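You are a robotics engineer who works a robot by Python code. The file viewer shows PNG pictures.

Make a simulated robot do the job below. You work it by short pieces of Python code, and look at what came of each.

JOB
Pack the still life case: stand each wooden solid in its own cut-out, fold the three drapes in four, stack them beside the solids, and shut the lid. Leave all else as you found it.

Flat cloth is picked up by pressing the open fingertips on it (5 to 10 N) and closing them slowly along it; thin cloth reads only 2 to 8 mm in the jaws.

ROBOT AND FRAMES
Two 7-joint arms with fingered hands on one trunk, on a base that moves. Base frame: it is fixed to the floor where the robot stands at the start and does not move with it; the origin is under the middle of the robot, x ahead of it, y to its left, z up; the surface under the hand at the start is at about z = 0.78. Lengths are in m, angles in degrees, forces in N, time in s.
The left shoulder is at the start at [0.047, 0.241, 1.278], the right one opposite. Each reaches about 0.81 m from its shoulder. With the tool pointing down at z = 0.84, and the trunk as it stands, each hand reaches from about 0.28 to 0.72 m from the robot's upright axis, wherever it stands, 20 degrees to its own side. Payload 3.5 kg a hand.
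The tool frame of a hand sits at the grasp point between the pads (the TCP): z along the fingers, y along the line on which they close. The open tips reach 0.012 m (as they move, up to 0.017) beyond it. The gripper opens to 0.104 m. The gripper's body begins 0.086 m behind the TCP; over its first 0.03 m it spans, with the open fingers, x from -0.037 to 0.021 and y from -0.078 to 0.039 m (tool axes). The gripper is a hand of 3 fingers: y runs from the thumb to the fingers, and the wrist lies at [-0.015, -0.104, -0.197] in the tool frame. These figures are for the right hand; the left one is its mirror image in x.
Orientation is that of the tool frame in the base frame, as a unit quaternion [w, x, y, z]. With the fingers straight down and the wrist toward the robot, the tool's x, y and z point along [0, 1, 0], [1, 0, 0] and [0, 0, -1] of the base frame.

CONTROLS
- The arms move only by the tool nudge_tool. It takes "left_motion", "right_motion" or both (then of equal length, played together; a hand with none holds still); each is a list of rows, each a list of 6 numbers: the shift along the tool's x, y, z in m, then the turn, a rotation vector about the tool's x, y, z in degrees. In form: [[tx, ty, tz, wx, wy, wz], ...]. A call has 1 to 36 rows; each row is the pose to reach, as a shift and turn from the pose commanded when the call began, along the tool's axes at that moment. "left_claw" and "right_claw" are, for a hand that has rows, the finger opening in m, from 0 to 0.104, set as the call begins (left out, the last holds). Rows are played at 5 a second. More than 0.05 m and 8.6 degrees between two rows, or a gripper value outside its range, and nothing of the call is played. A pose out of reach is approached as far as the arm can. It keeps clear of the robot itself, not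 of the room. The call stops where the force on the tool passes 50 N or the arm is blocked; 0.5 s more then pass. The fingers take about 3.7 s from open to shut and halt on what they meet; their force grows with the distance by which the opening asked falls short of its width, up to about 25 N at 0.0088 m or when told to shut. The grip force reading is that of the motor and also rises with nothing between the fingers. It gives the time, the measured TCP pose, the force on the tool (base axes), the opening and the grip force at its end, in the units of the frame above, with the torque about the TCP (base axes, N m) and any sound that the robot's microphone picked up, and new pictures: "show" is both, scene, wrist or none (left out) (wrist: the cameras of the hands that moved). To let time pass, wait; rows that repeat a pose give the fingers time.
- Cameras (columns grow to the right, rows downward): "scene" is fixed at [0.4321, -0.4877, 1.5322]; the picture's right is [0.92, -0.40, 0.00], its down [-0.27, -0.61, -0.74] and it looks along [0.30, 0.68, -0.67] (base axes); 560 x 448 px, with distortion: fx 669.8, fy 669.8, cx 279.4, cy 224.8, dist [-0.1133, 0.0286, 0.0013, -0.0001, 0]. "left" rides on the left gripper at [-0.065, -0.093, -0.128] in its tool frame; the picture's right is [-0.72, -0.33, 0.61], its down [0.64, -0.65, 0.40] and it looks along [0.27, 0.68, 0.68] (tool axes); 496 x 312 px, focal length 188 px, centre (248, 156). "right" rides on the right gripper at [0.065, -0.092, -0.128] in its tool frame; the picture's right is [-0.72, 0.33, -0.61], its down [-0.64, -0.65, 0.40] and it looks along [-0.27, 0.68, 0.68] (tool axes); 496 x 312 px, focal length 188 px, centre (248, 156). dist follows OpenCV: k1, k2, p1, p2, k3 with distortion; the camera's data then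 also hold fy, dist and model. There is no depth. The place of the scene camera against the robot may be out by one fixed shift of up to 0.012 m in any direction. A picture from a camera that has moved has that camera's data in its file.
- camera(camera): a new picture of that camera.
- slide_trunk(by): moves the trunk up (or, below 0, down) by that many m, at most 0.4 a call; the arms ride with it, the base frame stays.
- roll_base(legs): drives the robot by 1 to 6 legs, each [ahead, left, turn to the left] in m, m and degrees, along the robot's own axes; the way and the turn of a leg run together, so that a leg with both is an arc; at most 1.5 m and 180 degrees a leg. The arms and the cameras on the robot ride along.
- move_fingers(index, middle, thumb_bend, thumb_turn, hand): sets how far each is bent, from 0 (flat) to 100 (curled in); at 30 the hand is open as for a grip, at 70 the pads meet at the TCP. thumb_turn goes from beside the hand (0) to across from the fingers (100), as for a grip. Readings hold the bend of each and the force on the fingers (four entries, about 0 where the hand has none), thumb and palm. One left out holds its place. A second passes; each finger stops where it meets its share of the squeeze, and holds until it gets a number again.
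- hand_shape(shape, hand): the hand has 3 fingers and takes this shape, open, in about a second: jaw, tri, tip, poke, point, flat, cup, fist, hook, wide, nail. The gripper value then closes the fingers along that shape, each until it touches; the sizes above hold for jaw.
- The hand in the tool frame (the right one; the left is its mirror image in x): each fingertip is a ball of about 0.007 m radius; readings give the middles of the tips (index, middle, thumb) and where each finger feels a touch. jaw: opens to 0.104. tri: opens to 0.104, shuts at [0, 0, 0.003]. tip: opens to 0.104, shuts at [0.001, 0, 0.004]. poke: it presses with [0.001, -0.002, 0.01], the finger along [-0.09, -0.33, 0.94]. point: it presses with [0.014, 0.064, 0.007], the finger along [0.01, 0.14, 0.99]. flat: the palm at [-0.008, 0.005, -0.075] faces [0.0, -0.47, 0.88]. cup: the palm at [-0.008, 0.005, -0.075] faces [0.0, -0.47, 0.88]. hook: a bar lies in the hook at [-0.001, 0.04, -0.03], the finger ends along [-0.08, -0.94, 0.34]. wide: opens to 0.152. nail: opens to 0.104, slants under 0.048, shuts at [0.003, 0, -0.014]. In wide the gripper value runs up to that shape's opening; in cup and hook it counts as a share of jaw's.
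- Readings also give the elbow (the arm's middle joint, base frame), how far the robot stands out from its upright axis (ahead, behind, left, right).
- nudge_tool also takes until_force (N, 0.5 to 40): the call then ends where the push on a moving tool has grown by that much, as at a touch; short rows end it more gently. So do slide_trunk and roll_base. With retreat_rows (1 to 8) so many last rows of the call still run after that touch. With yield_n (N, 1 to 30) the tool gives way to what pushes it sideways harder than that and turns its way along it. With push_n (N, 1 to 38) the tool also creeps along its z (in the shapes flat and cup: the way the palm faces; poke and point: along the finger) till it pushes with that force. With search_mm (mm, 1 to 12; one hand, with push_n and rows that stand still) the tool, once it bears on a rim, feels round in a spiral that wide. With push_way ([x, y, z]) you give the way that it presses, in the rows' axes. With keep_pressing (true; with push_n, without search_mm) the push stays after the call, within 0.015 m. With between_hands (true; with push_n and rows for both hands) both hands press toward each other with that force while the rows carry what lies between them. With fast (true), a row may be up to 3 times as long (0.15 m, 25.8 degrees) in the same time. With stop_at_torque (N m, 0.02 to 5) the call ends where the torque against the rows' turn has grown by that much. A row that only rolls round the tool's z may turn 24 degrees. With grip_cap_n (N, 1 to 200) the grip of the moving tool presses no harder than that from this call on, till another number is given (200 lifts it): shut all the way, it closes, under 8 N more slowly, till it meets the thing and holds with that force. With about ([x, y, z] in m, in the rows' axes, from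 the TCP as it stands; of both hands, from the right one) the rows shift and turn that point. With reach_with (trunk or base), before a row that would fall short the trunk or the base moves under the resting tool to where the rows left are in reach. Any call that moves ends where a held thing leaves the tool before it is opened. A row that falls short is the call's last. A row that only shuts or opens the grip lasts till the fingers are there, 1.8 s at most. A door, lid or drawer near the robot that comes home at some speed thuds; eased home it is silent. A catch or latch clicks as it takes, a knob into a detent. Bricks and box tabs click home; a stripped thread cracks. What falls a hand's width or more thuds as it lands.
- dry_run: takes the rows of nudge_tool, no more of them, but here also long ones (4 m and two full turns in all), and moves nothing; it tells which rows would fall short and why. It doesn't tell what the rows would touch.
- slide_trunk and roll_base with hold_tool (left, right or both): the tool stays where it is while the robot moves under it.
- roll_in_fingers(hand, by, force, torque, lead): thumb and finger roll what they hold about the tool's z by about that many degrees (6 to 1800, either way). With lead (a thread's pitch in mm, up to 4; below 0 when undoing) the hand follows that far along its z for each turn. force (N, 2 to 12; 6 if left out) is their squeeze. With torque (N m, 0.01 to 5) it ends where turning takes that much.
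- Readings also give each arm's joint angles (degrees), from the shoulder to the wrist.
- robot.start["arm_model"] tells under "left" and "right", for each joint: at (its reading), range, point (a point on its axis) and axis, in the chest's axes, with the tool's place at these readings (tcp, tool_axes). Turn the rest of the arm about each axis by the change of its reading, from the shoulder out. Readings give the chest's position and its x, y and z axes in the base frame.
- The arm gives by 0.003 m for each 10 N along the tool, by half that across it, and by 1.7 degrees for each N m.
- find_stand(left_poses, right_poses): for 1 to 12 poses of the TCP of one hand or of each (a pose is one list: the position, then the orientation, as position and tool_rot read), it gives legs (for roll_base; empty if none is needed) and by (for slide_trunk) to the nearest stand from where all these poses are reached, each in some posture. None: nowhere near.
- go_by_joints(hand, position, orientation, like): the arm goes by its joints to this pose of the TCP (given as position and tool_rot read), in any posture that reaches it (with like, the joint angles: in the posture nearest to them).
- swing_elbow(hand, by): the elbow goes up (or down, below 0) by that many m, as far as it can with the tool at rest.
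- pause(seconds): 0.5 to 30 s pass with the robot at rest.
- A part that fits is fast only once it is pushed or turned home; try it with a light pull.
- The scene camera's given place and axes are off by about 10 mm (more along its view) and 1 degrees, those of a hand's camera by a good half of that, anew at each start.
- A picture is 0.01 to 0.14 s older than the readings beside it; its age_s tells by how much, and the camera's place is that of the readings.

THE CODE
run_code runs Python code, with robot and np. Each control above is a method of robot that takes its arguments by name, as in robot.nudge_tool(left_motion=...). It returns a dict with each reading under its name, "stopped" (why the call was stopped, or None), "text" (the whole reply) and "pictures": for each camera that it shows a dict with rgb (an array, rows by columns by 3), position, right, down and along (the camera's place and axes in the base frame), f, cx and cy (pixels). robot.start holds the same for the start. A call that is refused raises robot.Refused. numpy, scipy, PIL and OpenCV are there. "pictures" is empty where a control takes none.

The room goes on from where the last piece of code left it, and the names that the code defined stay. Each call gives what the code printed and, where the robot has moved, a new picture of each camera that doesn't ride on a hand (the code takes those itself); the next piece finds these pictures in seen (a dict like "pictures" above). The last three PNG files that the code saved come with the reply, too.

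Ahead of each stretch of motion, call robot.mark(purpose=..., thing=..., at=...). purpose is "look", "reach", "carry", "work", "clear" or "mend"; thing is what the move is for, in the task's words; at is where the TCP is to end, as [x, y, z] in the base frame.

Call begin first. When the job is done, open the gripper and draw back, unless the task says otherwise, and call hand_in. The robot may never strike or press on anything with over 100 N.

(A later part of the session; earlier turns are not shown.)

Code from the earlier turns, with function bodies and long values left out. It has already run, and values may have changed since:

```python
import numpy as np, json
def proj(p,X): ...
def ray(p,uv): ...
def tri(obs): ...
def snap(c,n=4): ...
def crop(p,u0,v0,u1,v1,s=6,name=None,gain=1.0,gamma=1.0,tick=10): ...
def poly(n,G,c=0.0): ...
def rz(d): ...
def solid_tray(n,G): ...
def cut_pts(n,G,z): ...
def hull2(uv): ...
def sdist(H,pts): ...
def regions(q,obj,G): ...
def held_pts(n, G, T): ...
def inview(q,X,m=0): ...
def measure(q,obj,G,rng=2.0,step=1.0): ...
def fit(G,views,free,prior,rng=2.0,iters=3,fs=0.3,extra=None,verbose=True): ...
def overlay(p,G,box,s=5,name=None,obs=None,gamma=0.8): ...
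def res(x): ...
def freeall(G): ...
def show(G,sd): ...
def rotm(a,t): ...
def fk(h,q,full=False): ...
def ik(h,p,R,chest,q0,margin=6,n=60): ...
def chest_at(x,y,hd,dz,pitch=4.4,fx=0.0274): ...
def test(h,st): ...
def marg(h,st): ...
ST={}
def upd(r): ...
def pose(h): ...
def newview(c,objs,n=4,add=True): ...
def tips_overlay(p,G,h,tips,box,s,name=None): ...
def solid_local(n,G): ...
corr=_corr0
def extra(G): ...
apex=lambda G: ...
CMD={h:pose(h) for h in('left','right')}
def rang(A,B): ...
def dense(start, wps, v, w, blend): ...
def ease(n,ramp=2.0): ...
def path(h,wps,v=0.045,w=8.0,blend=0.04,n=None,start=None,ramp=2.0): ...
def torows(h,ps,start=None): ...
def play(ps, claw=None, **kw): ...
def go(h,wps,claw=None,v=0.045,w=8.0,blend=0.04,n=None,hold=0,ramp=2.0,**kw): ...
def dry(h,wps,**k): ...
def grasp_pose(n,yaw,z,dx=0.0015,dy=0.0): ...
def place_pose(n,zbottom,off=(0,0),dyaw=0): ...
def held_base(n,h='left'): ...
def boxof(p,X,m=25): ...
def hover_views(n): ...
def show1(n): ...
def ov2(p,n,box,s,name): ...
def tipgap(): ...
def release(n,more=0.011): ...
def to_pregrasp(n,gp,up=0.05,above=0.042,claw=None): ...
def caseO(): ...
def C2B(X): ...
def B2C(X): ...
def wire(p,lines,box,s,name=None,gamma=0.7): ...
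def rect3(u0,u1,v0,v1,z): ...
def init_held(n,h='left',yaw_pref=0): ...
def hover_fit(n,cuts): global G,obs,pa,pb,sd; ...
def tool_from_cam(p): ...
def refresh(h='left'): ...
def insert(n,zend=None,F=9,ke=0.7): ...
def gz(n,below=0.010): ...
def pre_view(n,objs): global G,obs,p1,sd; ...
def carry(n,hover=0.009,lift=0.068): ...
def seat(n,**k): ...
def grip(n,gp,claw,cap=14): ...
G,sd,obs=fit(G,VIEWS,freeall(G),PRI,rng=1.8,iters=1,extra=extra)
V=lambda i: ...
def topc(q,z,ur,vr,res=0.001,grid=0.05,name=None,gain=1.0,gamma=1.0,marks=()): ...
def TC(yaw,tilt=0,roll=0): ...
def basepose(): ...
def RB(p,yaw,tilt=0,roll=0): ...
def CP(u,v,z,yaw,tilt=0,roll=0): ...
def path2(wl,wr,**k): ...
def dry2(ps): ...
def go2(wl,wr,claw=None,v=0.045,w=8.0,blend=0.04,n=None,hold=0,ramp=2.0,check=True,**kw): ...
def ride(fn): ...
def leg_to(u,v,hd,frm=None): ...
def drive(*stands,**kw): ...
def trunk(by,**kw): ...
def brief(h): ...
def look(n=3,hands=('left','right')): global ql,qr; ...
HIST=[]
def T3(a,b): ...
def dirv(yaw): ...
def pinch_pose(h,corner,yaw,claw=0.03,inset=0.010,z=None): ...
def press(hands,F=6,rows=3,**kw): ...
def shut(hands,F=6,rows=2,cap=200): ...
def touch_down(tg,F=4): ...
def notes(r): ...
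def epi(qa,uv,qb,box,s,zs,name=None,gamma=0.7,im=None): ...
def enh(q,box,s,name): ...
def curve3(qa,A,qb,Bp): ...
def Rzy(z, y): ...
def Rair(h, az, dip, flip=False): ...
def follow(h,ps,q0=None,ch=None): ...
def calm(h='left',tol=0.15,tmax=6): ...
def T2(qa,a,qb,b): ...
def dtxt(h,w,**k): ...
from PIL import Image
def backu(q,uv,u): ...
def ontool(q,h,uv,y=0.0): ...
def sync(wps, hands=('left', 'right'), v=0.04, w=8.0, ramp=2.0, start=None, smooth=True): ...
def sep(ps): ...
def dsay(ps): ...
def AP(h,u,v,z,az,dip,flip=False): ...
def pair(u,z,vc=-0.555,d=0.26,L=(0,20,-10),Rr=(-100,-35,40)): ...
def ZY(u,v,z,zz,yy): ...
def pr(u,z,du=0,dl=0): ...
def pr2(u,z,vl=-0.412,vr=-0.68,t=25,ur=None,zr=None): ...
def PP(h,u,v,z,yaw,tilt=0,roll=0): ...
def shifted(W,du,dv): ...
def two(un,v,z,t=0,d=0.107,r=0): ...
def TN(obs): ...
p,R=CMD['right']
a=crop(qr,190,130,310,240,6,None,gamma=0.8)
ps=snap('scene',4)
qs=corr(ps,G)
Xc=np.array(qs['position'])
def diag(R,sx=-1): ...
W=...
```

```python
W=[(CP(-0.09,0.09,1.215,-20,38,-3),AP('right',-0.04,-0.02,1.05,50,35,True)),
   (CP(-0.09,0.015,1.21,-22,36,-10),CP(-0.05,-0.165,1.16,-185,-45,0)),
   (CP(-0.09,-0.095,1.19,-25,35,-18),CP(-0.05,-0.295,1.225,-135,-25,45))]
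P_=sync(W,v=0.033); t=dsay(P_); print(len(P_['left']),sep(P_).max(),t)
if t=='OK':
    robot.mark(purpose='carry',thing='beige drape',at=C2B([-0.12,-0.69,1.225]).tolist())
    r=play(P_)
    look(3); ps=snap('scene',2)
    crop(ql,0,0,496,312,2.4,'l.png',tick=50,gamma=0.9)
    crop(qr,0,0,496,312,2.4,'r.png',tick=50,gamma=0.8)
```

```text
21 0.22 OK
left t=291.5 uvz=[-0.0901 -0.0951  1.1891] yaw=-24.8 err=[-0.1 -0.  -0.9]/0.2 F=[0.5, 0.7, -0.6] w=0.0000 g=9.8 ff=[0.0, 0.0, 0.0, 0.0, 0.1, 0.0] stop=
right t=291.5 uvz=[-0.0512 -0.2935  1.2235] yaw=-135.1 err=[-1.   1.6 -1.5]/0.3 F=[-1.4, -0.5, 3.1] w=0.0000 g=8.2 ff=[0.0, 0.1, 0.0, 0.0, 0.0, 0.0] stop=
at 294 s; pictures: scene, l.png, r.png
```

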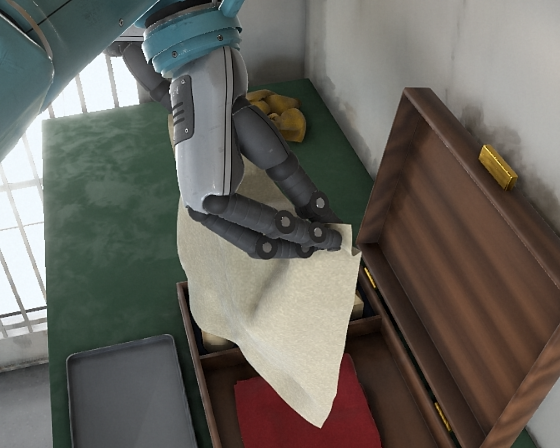

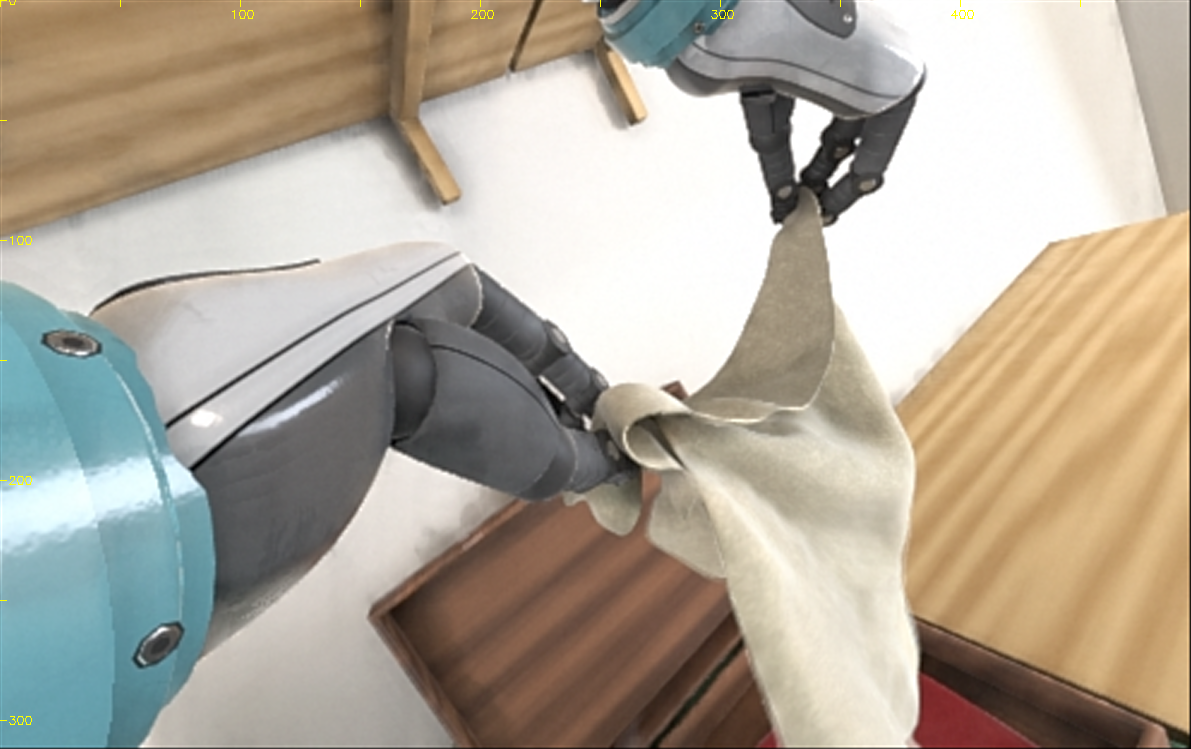

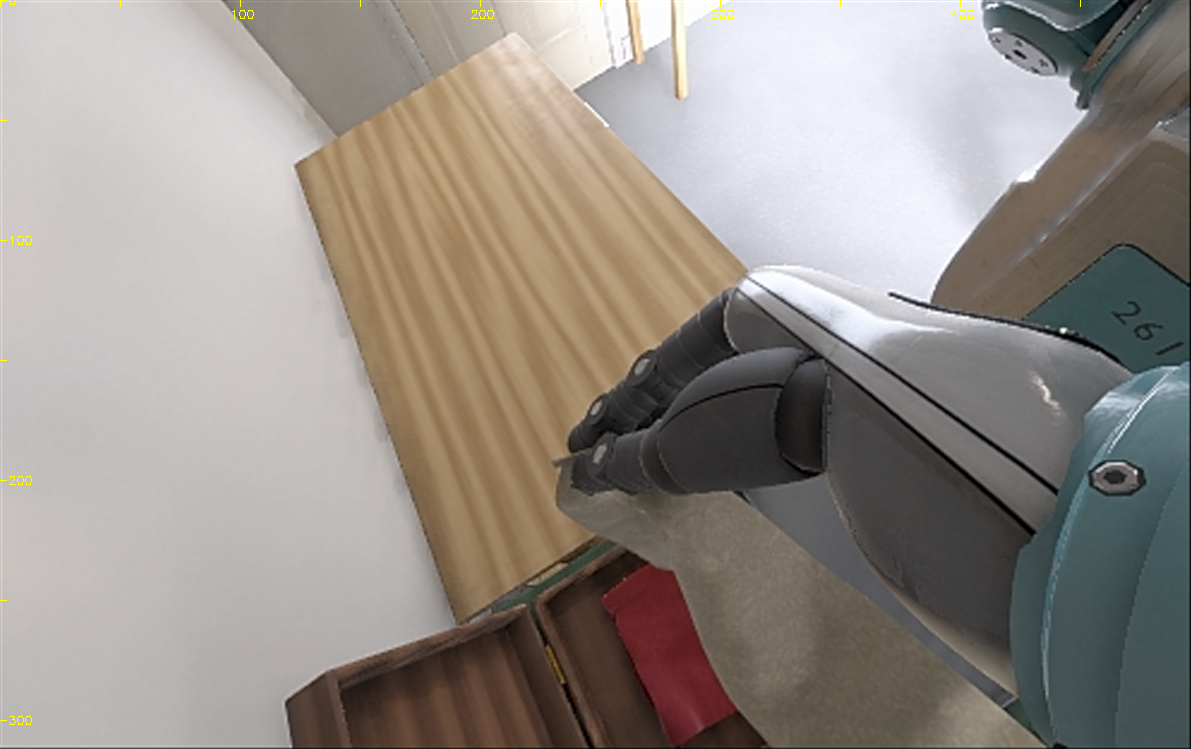

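```python
drive((-0.655,-0.56,0))
brief('left');brief('right')
p=B2C(CMD['right'][0]); print(p)
for az,d in((-45,15),(-45,30),(-60,15)):
    W=[(AP('left',p[0]-0.035,p[1]+0.15,1.10,az-15,35),),(AP('left',p[0]-0.04,p[1]+0.065,1.015,az,d),)]
    P_=sync(W,hands=('left',),v=0.035); print(az,d,dsay(P_),np.array([np.linalg.norm(a[0]-CMD['right'][0]) for a in P_['left']]).round(3))
```

```text
base [-0.655 -0.555] 0.1 chest [0.0023, -0.366, 1.1592] t 300.3 None
left t=300.3 uvz=[-0.1625 -0.4733  1.1888] yaw=-24.3 err=[-0.1 -0.  -0.9]/0.2 F=[0.4, 0.0, -0.7] w=0.0000 g=10.2 ff=[0.0, 0.1, 0.0, 0.1, 0.0, 0.0] stop=
right t=300.3 uvz=[-0.1218 -0.6716  1.223 ] yaw=-134.8 err=[-1.   1.6 -1.5]/0.3 F=[-1.5, -0.8, 3.4] w=0.0000 g=8.3 ff=[0.0, 0.0, 0.0, 0.0, 0.1, 0.0] stop=
[-0.12052612 -0.67303472  1.22450045]
-45 15 OK [0.207 0.207 0.206 0.205 0.203 0.201 0.199 0.197 0.197 0.199 0.202 0.21
 0.219 0.223]
-45 30 OK [0.207 0.207 0.206 0.205 0.203 0.201 0.199 0.197 0.197 0.199 0.202 0.21
 0.219 0.223]
-60 15 OK [0.207 0.207 0.206 0.205 0.203 0.2   0.198 0.197 0.199 0.203 0.211 0.219
 0.223]
at 301 s; pictures: scene
```

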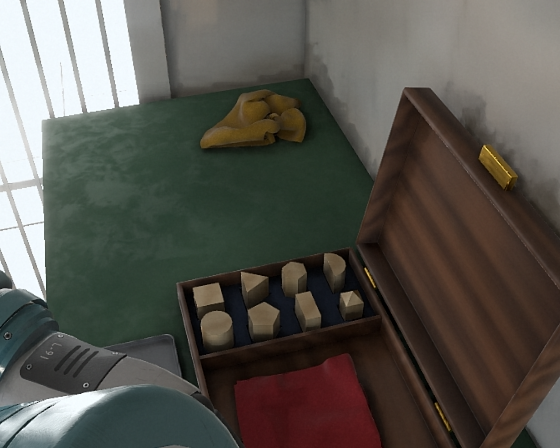

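```python
W=[(AP('left',-0.158,-0.523,1.10,-62,38),),(AP('left',-0.158,-0.612,1.025,-52,25),)]
P_=sync(W,hands=('left',),v=0.035); print(dsay(P_))
robot.mark(purpose='work',thing='beige drape',at=W[-1][0][0].tolist())
play(P_)
W=[(AP('left',-0.185,-0.575,1.02,-52,22),),(AP('left',-0.205,-0.55,0.98,-52,18),)]
P_=sync(W,hands=('left',),v=0.022); P_={'left':[CMD['left']]*4+P_['left']}; t=dsay(P_); print(t)
if t=='OK':
    robot.mark(purpose='clear',thing='beige drape',at=W[-1][0][0].tolist())
    play(P_,{'left':0.04})
    calm('left'); look(5)
    crop(ql,0,0,496,312,2.4,'l.png',tick=50,gamma=1.1)
    crop(qr,180,150,400,312,5,'r.png',gamma=0.8); brief('right')
```

```text
OK
left t=308.3 uvz=[-0.1584 -0.6137  1.0242] yaw=38.2 err=[-0.6 -1.6 -0.8]/0.3 F=[0.0, 0.3, -1.0] w=0.0000 g=10.4 ff=[0.0, 0.0, 0.0, 0.0, 0.0, 0.0] stop=
OK
left t=312.1 uvz=[-0.206  -0.5516  0.9794] yaw=37.9 err=[-1.2 -1.5 -0.6]/0.2 F=[-0.4, 0.4, -0.7] w=0.0399 g=0.0 ff=[0.0, 0.1, 0.0, 0.0, 0.1, 0.0] stop=
right t=312.1 uvz=[-0.1223 -0.6731  1.2232] yaw=-134.8 err=[-1.7  0.1 -1.3]/0.3 F=[-1.6, -0.6, 3.2] w=0.0000 g=7.8 ff=[0.0, 0.0, 0.0, 0.1, 0.0, 0.1] stop=
at 318 s; pictures: scene, l.png, r.png
```

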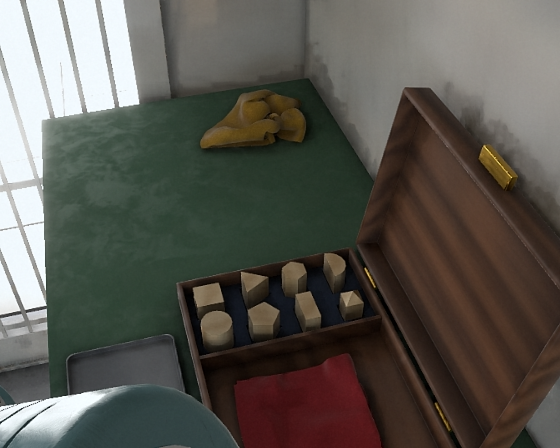

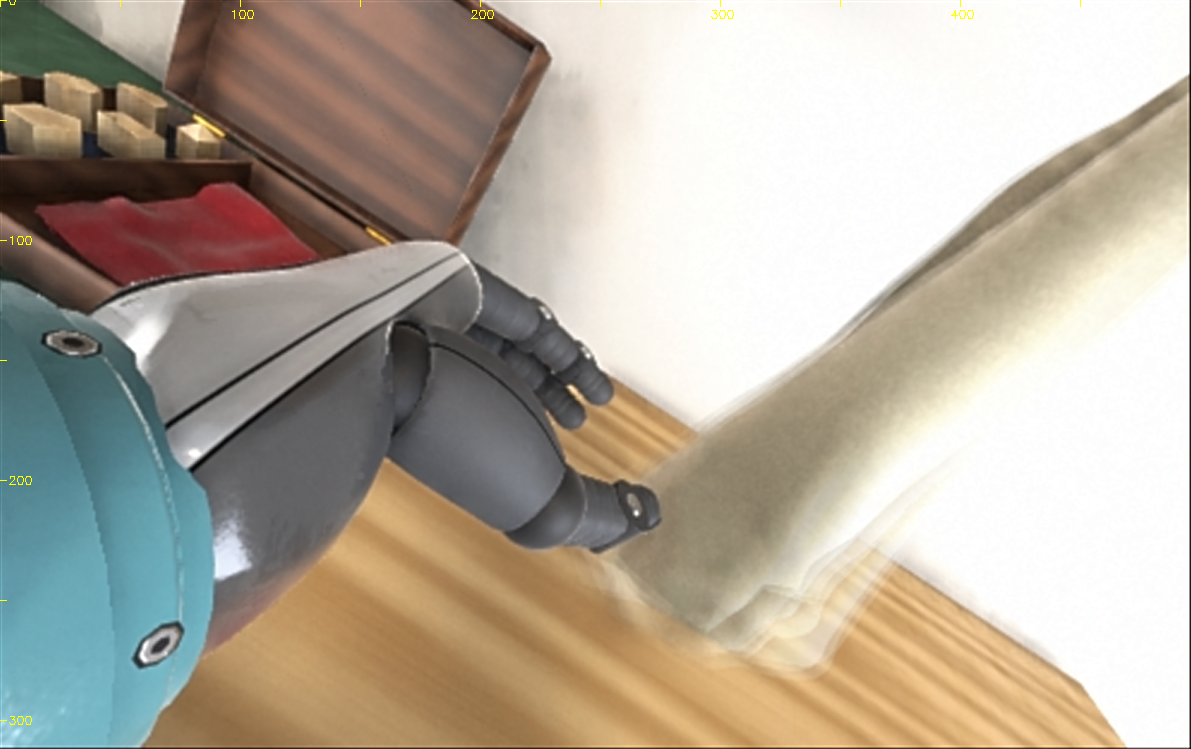

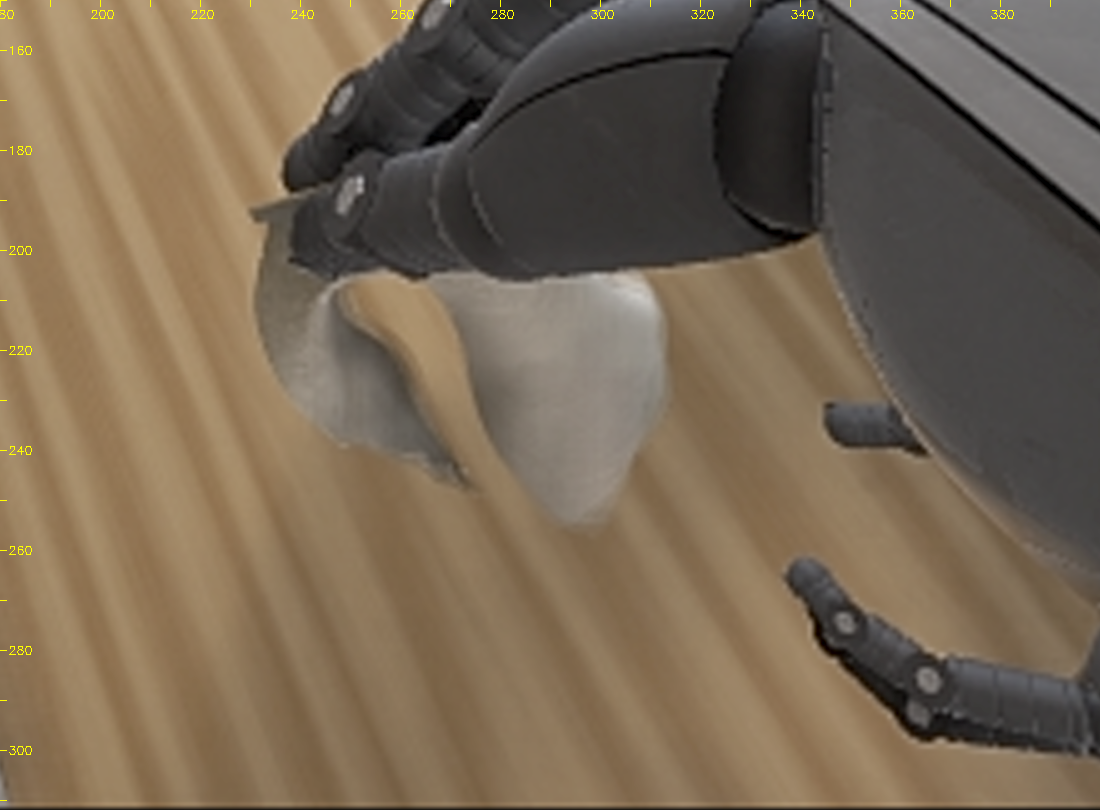

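```python
print(calm('left',tmax=10)); look(4)
crop(ql,230,0,496,312,3.3,'l.png',tick=20,gamma=1.6)
crop(qr,210,170,330,280,8,'r.png',gamma=0.8)
```

```text
-1
at 324 s; pictures: l.png, r.png
```

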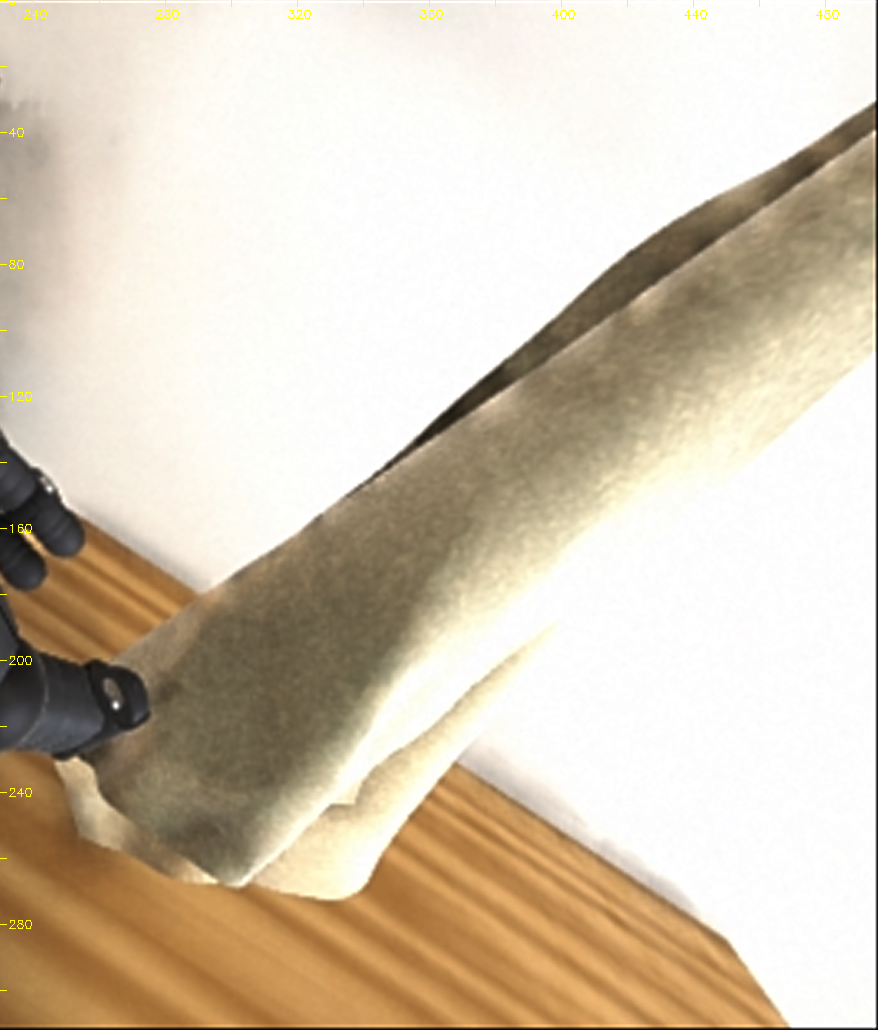

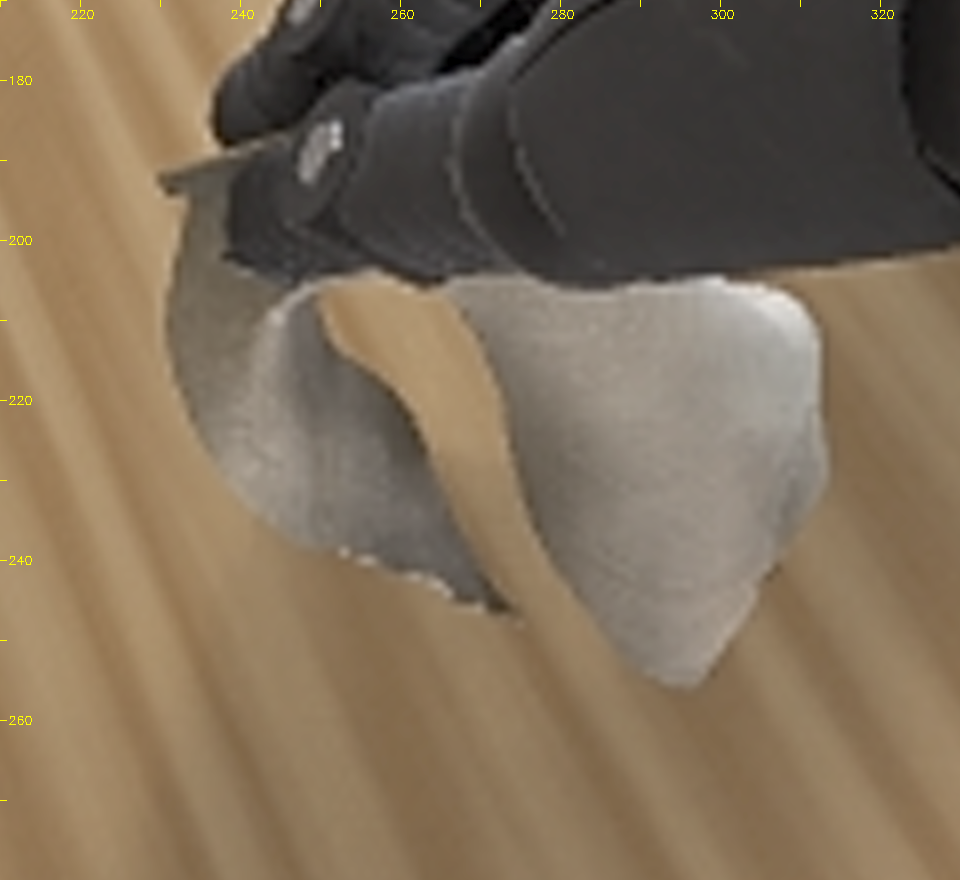

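```python
Bp=pose('right')[0]
def atdist(q,uv,P,d):
    r=ray(q,np.array(uv,float)); r=r/np.linalg.norm(r); o=np.array(q['position'])-P; b=o@r; disc=b*b-(o@o-d*d)
    return np.array(q['position'])+(-b+np.sqrt(max(disc,0)))*r
for d in(0.28,0.30,0.32): X=atdist(qr,(275,247),Bp,d); print('Q',d,B2C(X).round(3),proj(ql,X).round())
for uv,d in(((255,240),0.22),((240,231),0.14),((296,256),0.30),((313,228),0.3),((310,208),0.3),((262,220),0.33)): X=atdist(qr,uv,Bp,d); print(uv,B2C(X).round(3),proj(ql,X).round())
ims=[]
for i in range(4):
    q=robot.camera(camera='right')['pictures']['right']; ims.append(crop(q,215,175,325,270,4,None,gamma=0.8))
Image.fromarray(np.vstack([np.hstack(ims[:2]),np.hstack(ims[2:])])).save('r.png')
```

```text
Q 0.28 [-0.091 -0.621  0.95 ] [295. 182.]
Q 0.3 [-0.089 -0.621  0.93 ] [287. 189.]
Q 0.32 [-0.087 -0.621  0.909] [280. 197.]
(255, 240) [-0.07  -0.649  1.011] [335. 157.]
(240, 231) [-0.07  -0.665  1.094] [391. 117.]
(296, 256) [-0.119 -0.585  0.936] [268. 184.]
(313, 228) [-0.182 -0.612  0.936] [280. 227.]
(310, 208) [-0.202 -0.65   0.935] [308. 260.]
(262, 220) [-0.09  -0.689  0.895] [308. 225.]
at 324 s; pictures: r.png
```

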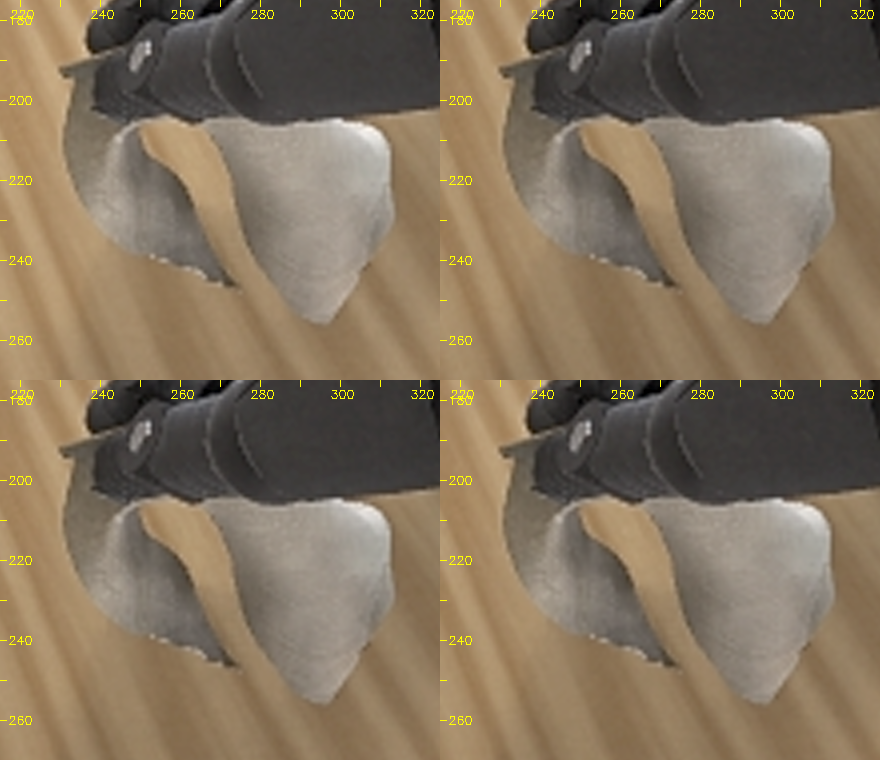

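```python
Rg=Rair('left',-102,18)
W=[(AP('left',-0.15,-0.525,0.97,-78,18),),((C2B([-0.078,-0.555,0.962]),Rg),)]
print(dsay(sync(W+[((C2B([-0.088,-0.64,0.945]),Rg),)],hands=('left',))))
P_=sync(W,hands=('left',),v=0.035); t=dsay(P_); print(t,len(P_['left']))
if t=='OK':
    robot.mark(purpose='reach',thing='beige drape',at=C2B([-0.088,-0.64,0.945]).tolist())
    play(P_,{'left':0.032})
    calm('left'); look(6)
    crop(ql,210,100,390,270,6,'l.png',gamma=1.3)
    crop(qr,210,170,340,300,7,'r.png',gamma=0.8)
```

```text
OK
OK 9
left t=326.3 uvz=[-0.0791 -0.5565  0.9619] yaw=-11.8 err=[-1.3 -1.3 -0.1]/0.4 F=[0.0, -1.6, -0.9] w=0.0328 g=0.2 ff=[0.0, 0.1, 0.1, 0.0, 0.0, 0.0] stop=
at 332 s; pictures: scene, l.png, r.png
```

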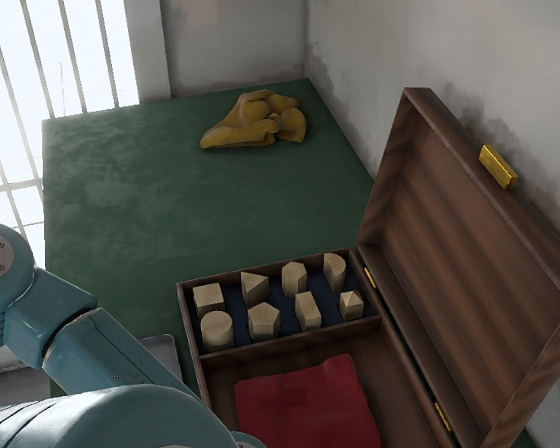

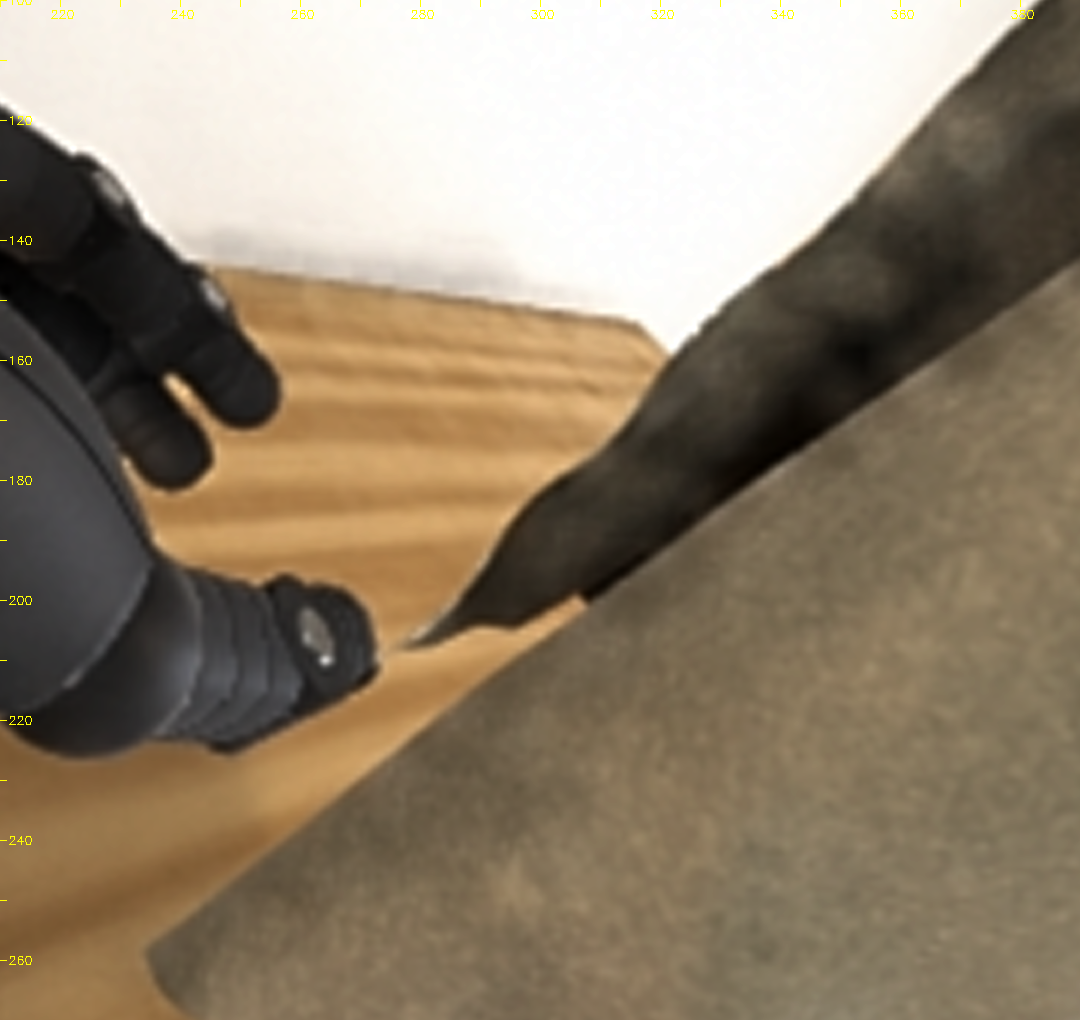

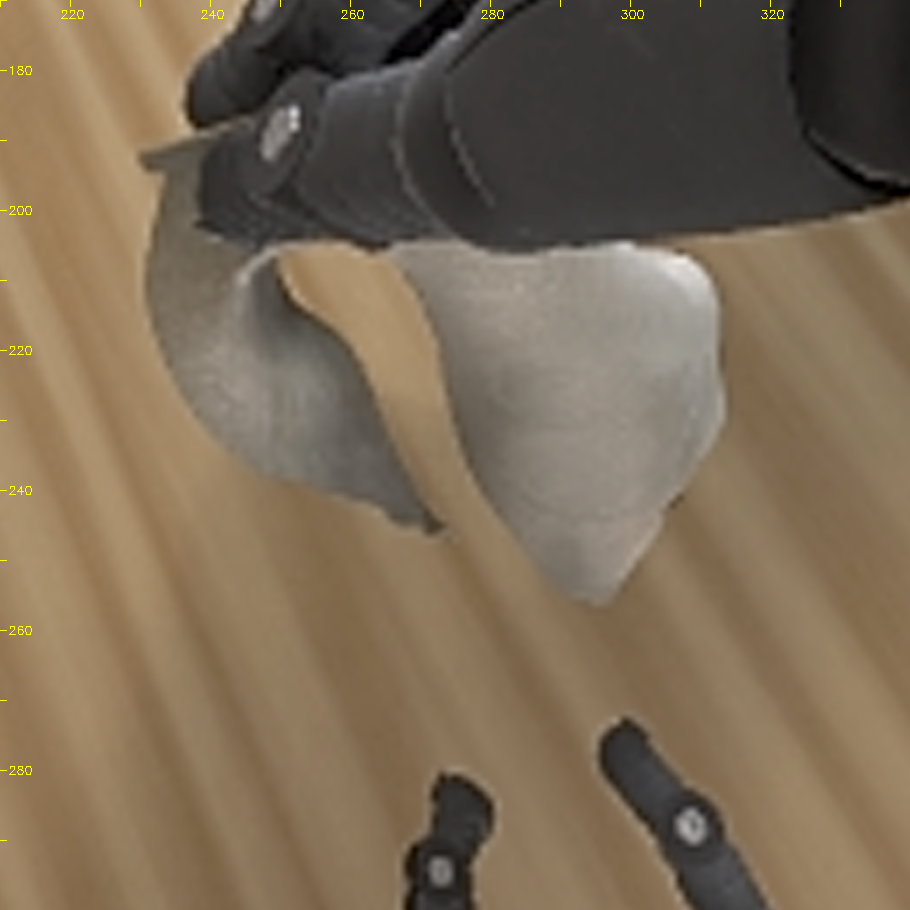

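```python
print('Q',T3((275,208.5),(275,247.5)),T3((278,207),(273.5,245)))
print('edge',curve3(ql,[(286,200),(292,190),(300,181),(311,173),(322,159),(339,144)],qr,[(274,246),(266,245),(262,241.5),(250,238),(241,232)]))
print('low',curve3(ql,[(288,204.5),(296,204.5),(306,199)],qr,[(274,246),(267,236),(261,220),(253,214),(249,207)]))
print('fold',T3((234,259),(296,256)))
```

```text
Q (array([-0.0879, -0.6201,  0.9219]), array([-0.2, -0.2,  0.1, -0.1])) (array([-0.0876, -0.626 ,  0.9228]), array([-0., -0.,  0., -0.]))
edge [[-0.0894 -0.6236  0.9399  0.6   ]
 [-0.0858 -0.6267  0.953   0.    ]
 [-0.0851 -0.628   0.9679  0.    ]
 [-0.0885 -0.6266  0.9848  0.    ]
 [-0.0858 -0.6296  1.0036  0.    ]
 [-0.0881 -0.6294  1.0265  0.    ]]
low [[-0.0851 -0.6555  0.9183  0.    ]
 [-0.088  -0.6725  0.9185  0.    ]
 [-0.0907 -0.6784  0.9335  0.    ]]
fold (array([-0.1124, -0.5788,  0.8635]), array([ 2.1,  3.1, -1.1,  1.3]))
at 332 s; pictures: none, as the robot has not moved
```

```python
Rg=Rair('left',-106,18)
W=[((C2B([-0.079,-0.60,0.948]),Rg),),((C2B([-0.083,-0.641,0.943]),Rg),)]
P_=sync(W,hands=('left',),v=0.018); t=dsay(P_); print(t,len(P_['left']))
play(P_,{'left':0.024})
calm('left'); look(4)
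crop(ql,200,110,340,250,6,'l.png',gamma=0.9)
crop(qr,210,170,340,300,7,'r.png',gamma=0.8)
```

```text
OK 7
left t=336.3 uvz=[-0.0835 -0.6423  0.9425] yaw=-15.6 err=[-0.7 -1.2 -0.5]/0.5 F=[-1.0, -0.3, -0.8] w=0.0228 g=0.1 ff=[0.0, 0.0, 0.0, 0.0, 0.0, 0.0] stop=
at 339 s; pictures: scene, l.png, r.png
```

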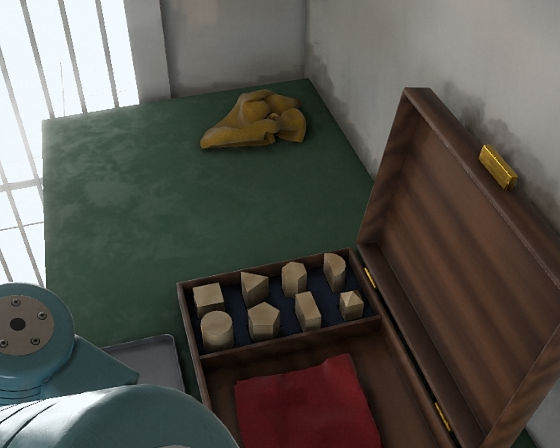

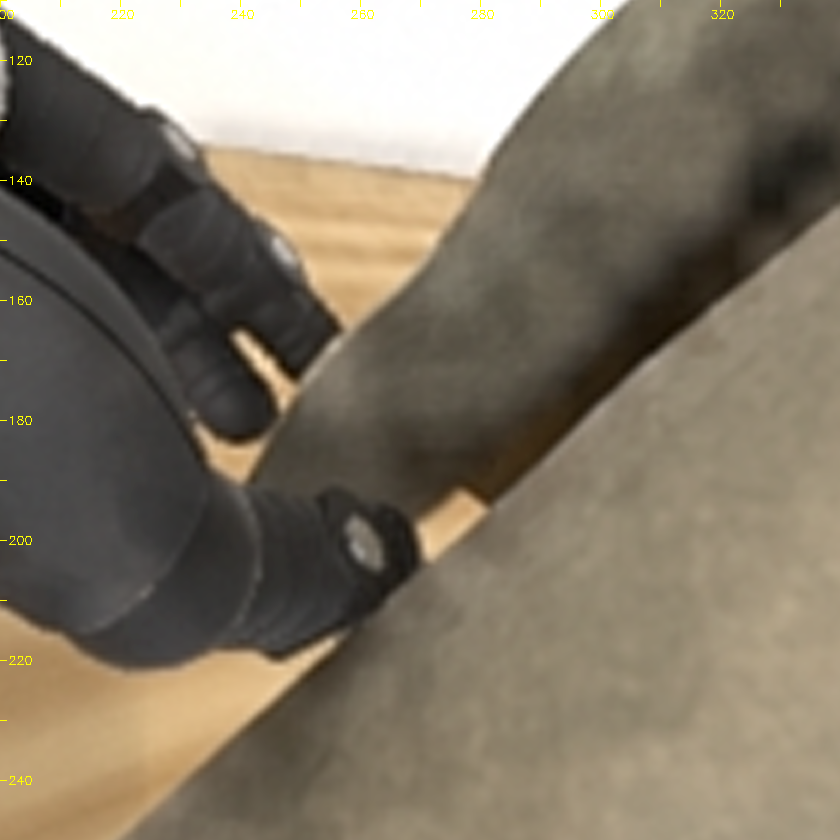

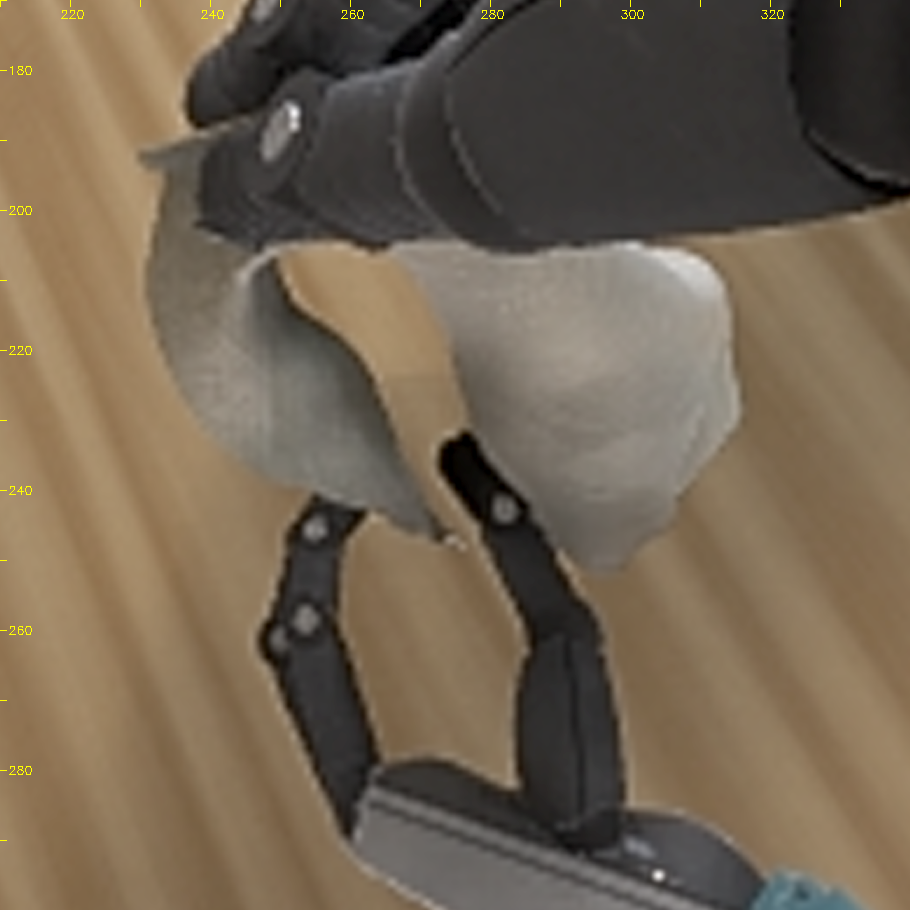

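```python
p,R=CMD['left']; P1=(p+R@np.array([0,0,0.004]),R)
robot.mark(purpose='work',thing='beige drape',at=P1[0].tolist())
play({'left':[P1]},{'left':0.0},grip_cap_n=8)
if ST['left_width']>0.004: play({'left':[P1]},{'left':0.0},grip_cap_n=8)
look(3); crop(ql,200,110,340,250,6,'l.png',gamma=0.9); print(ST['left_fingertips'],np.linalg.norm(pose('left')[0]-pose('right')[0]))
Lo=(0,10,-10)
for Ro in((0,10,40),(-10,10,30),(-20,0,35)):
    W=[(AP('left',-0.10,-0.565,0.985,-100,30),CP(-0.135,-0.69,1.215,-100,-22,40)),
       (AP('left',-0.15,-0.47,1.06,-85,55),CP(-0.17,-0.705,1.175,-55,-10,38)),
       (CP(-0.215,-0.43,1.125,*Lo),CP(-0.215,-0.705,1.125,*Ro))]
    W2=W+[(CP(u,-0.43,z,0,t,-10),CP(u,-0.705,z,Ro[0],Ro[1]+t-10,Ro[2])) for u,z,t in((0,0.905,10),(-0.13,0.875,22),(-0.21,0.803,28),(-0.25,0.812,24))]
    print(Ro,sep(sync(W)).max(),dsay(sync(W)),'||',dsay(sync(W2,v=0.06,w=12)),follow('right',sync(W)['right']))
```

```text
left t=340.1 uvz=[-0.0842 -0.6453  0.941 ] yaw=-15.6 err=[-0.2 -0.6 -0.8]/0.5 F=[-1.1, -0.7, -1.0] w=0.0090 g=0.2 ff=[0.0, 0.0, 0.0, 0.1, 0.0, 0.1] stop=
left t=341.0 uvz=[-0.0843 -0.6453  0.941 ] yaw=-15.6 err=[-0.3 -0.6 -0.8]/0.5 F=[-0.8, -0.9, -1.1] w=0.0000 g=8.4 ff=[0.0, 0.0, 0.0, 0.0, 0.0, 0.0] stop=
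[[-0.0068, 0.0028, 0.0031], [0.0115, 0.0031, 0.0045], [-0.0001, -0.0078, 0.0044]] 0.2859924124867652
(0, 10, 40) 0.285 OK || OK (array([ 111.,   77.,  -78.,  141., -105.,   51.,  -93.]), 1)
(-10, 10, 30) 0.285 right hand would fall short: row 19 (row 19: joint 4 at its end (1 is at the shoulder); short by 0.004 m and 2.0 degrees; the last || right hand would fall short: row 20, 21 (row 20: joint 5 at its end (1 is at the shoulder); short by 0.019 m and 2.0 degrees; anot (array([ 115.,   65.,  -75.,  141., -110.,   75.,  -81.]), 12)
(-20, 0, 35) 0.285 OK || right hand would fall short: row 19, 20, 21, 22, 23 (row 19: joint 5 at its end (1 is at the shoulder); short by 0.025 m and 2.0 d (array([ 121.,   64.,  -81.,  141., -105.,   77.,  -66.]), 2)
at 345 s; pictures: scene, l.png
```

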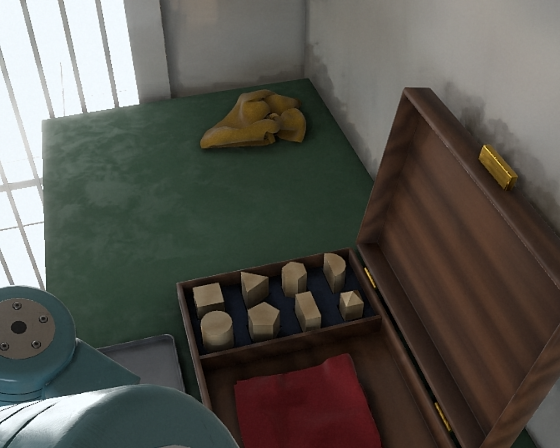

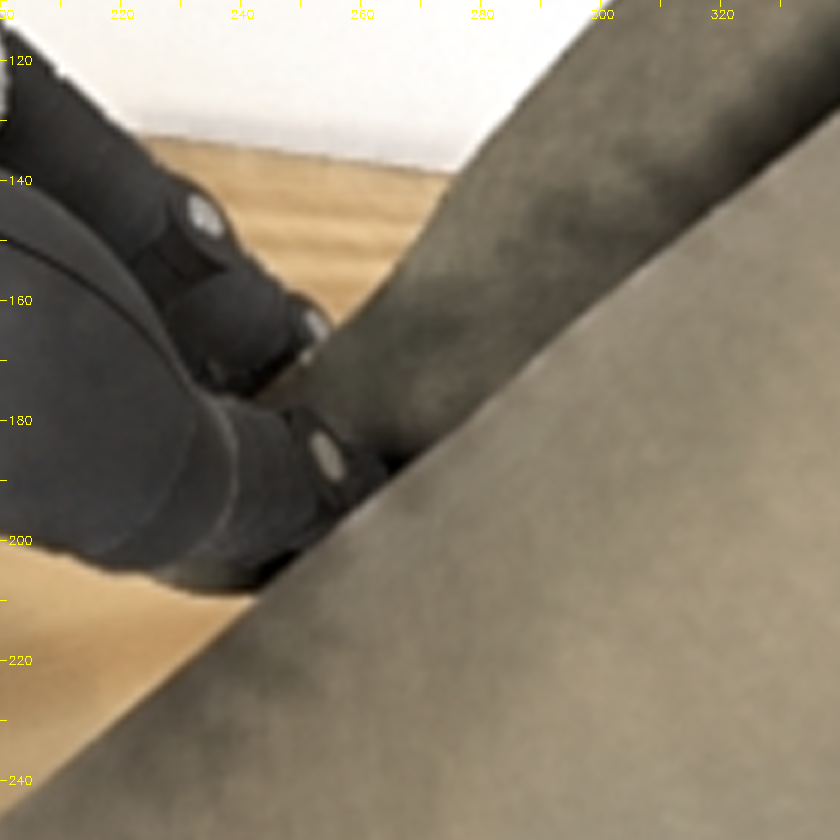

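```python
Ro=(0,10,40)
W=[(AP('left',-0.10,-0.565,0.985,-100,30),CP(-0.135,-0.69,1.215,-100,-22,40)),
   (AP('left',-0.15,-0.47,1.06,-85,55),CP(-0.17,-0.705,1.175,-55,-10,38)),
   (CP(-0.213,-0.428,1.125,*Lo),CP(-0.213,-0.706,1.125,*Ro))]
P_=sync(W,v=0.03,w=7.5); t=dsay(P_); print(t,len(P_['left']),sep(P_).max())
if t=='OK':
    robot.mark(purpose='work',thing='beige drape',at=W[-1][0][0].tolist())
    play(P_)
    calm('left'); look(2)
    crop(ql,0,0,496,312,2.4,'l.png',tick=50,gamma=1.2)
    crop(qr,0,0,496,312,2.4,'r.png',tick=50,gamma=0.9)
```

```text
OK 22 0.285
left t=353.5 uvz=[-0.2141 -0.429   1.1241] yaw=0.4 err=[-1.2 -0.8 -0.9]/0.4 F=[0.1, -2.9, 0.1] w=0.0000 g=8.5 ff=[0.0, 0.1, 0.0, 0.0, 0.1, 0.1] stop=
right t=353.5 uvz=[-0.2153 -0.7055  1.1239] yaw=-0.0 err=[-2.2  0.8 -1.1]/0.4 F=[-0.2, 5.1, 1.7] w=0.0000 g=7.5 ff=[0.0, 0.0, 0.0, 0.0, 0.0, 0.0] stop=
at 355 s; pictures: scene, l.png, r.png
```

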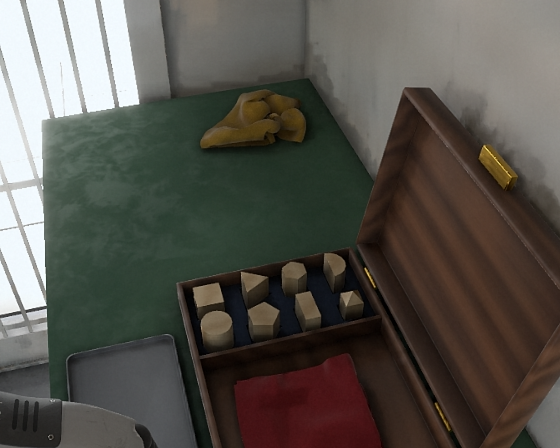

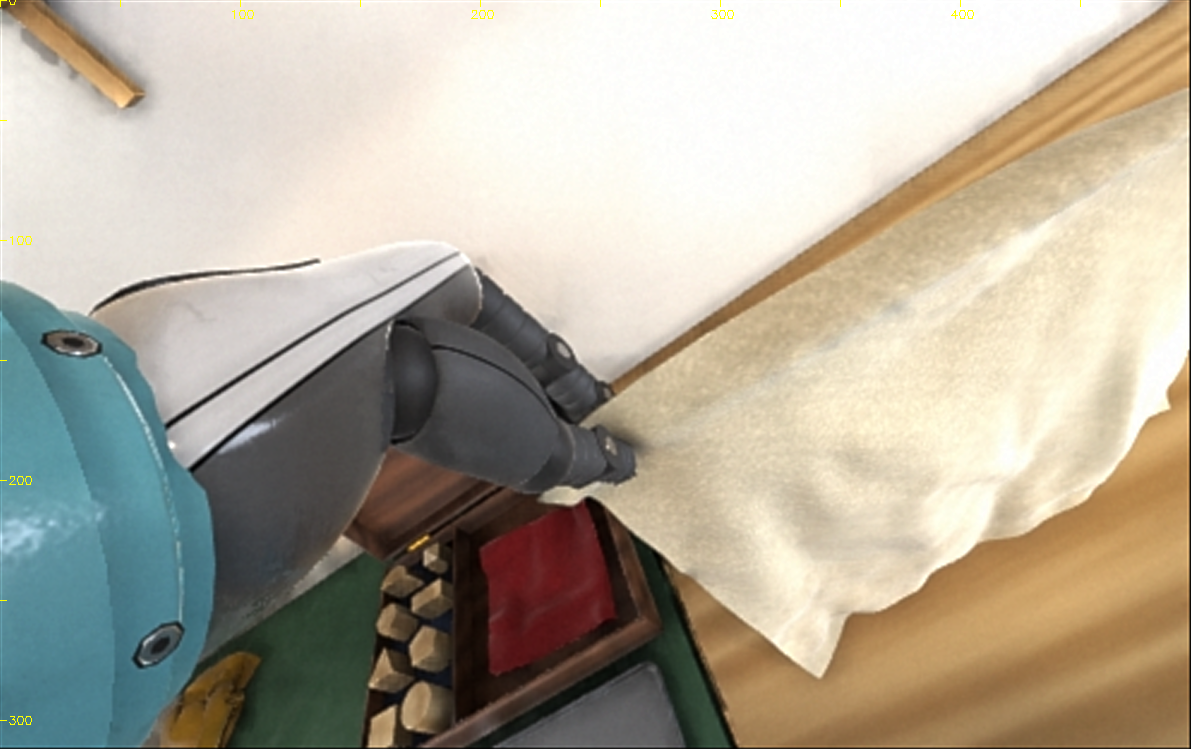

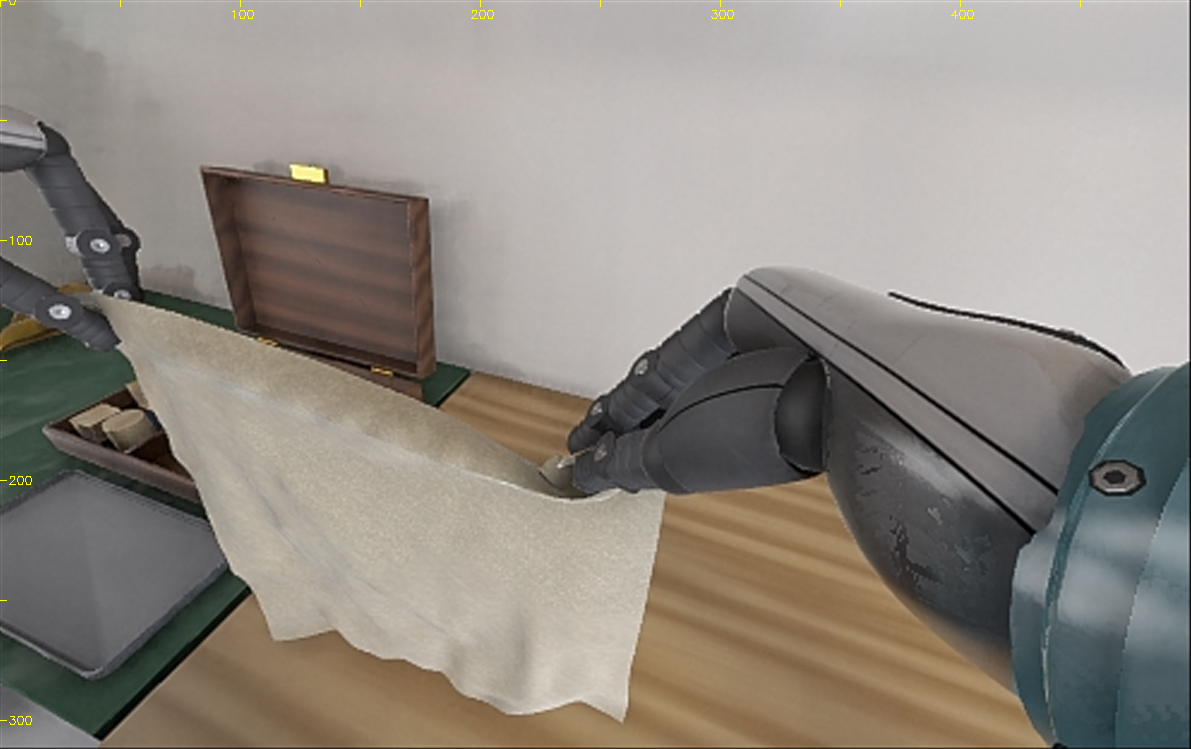

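```python
print(T3((342,282),(114,266)),T3((487,170),(260,301)))
crop(qr,200,160,300,230,9,'r.png',gamma=0.9)
```

```text
(array([-0.2346, -0.4281,  0.8174]), array([-0.1, -0.2, -0.1,  0.1])) (array([-0.1946, -0.7368,  0.8279]), array([-0., -0., -0.,  0.]))
at 355 s; pictures: r.png
```

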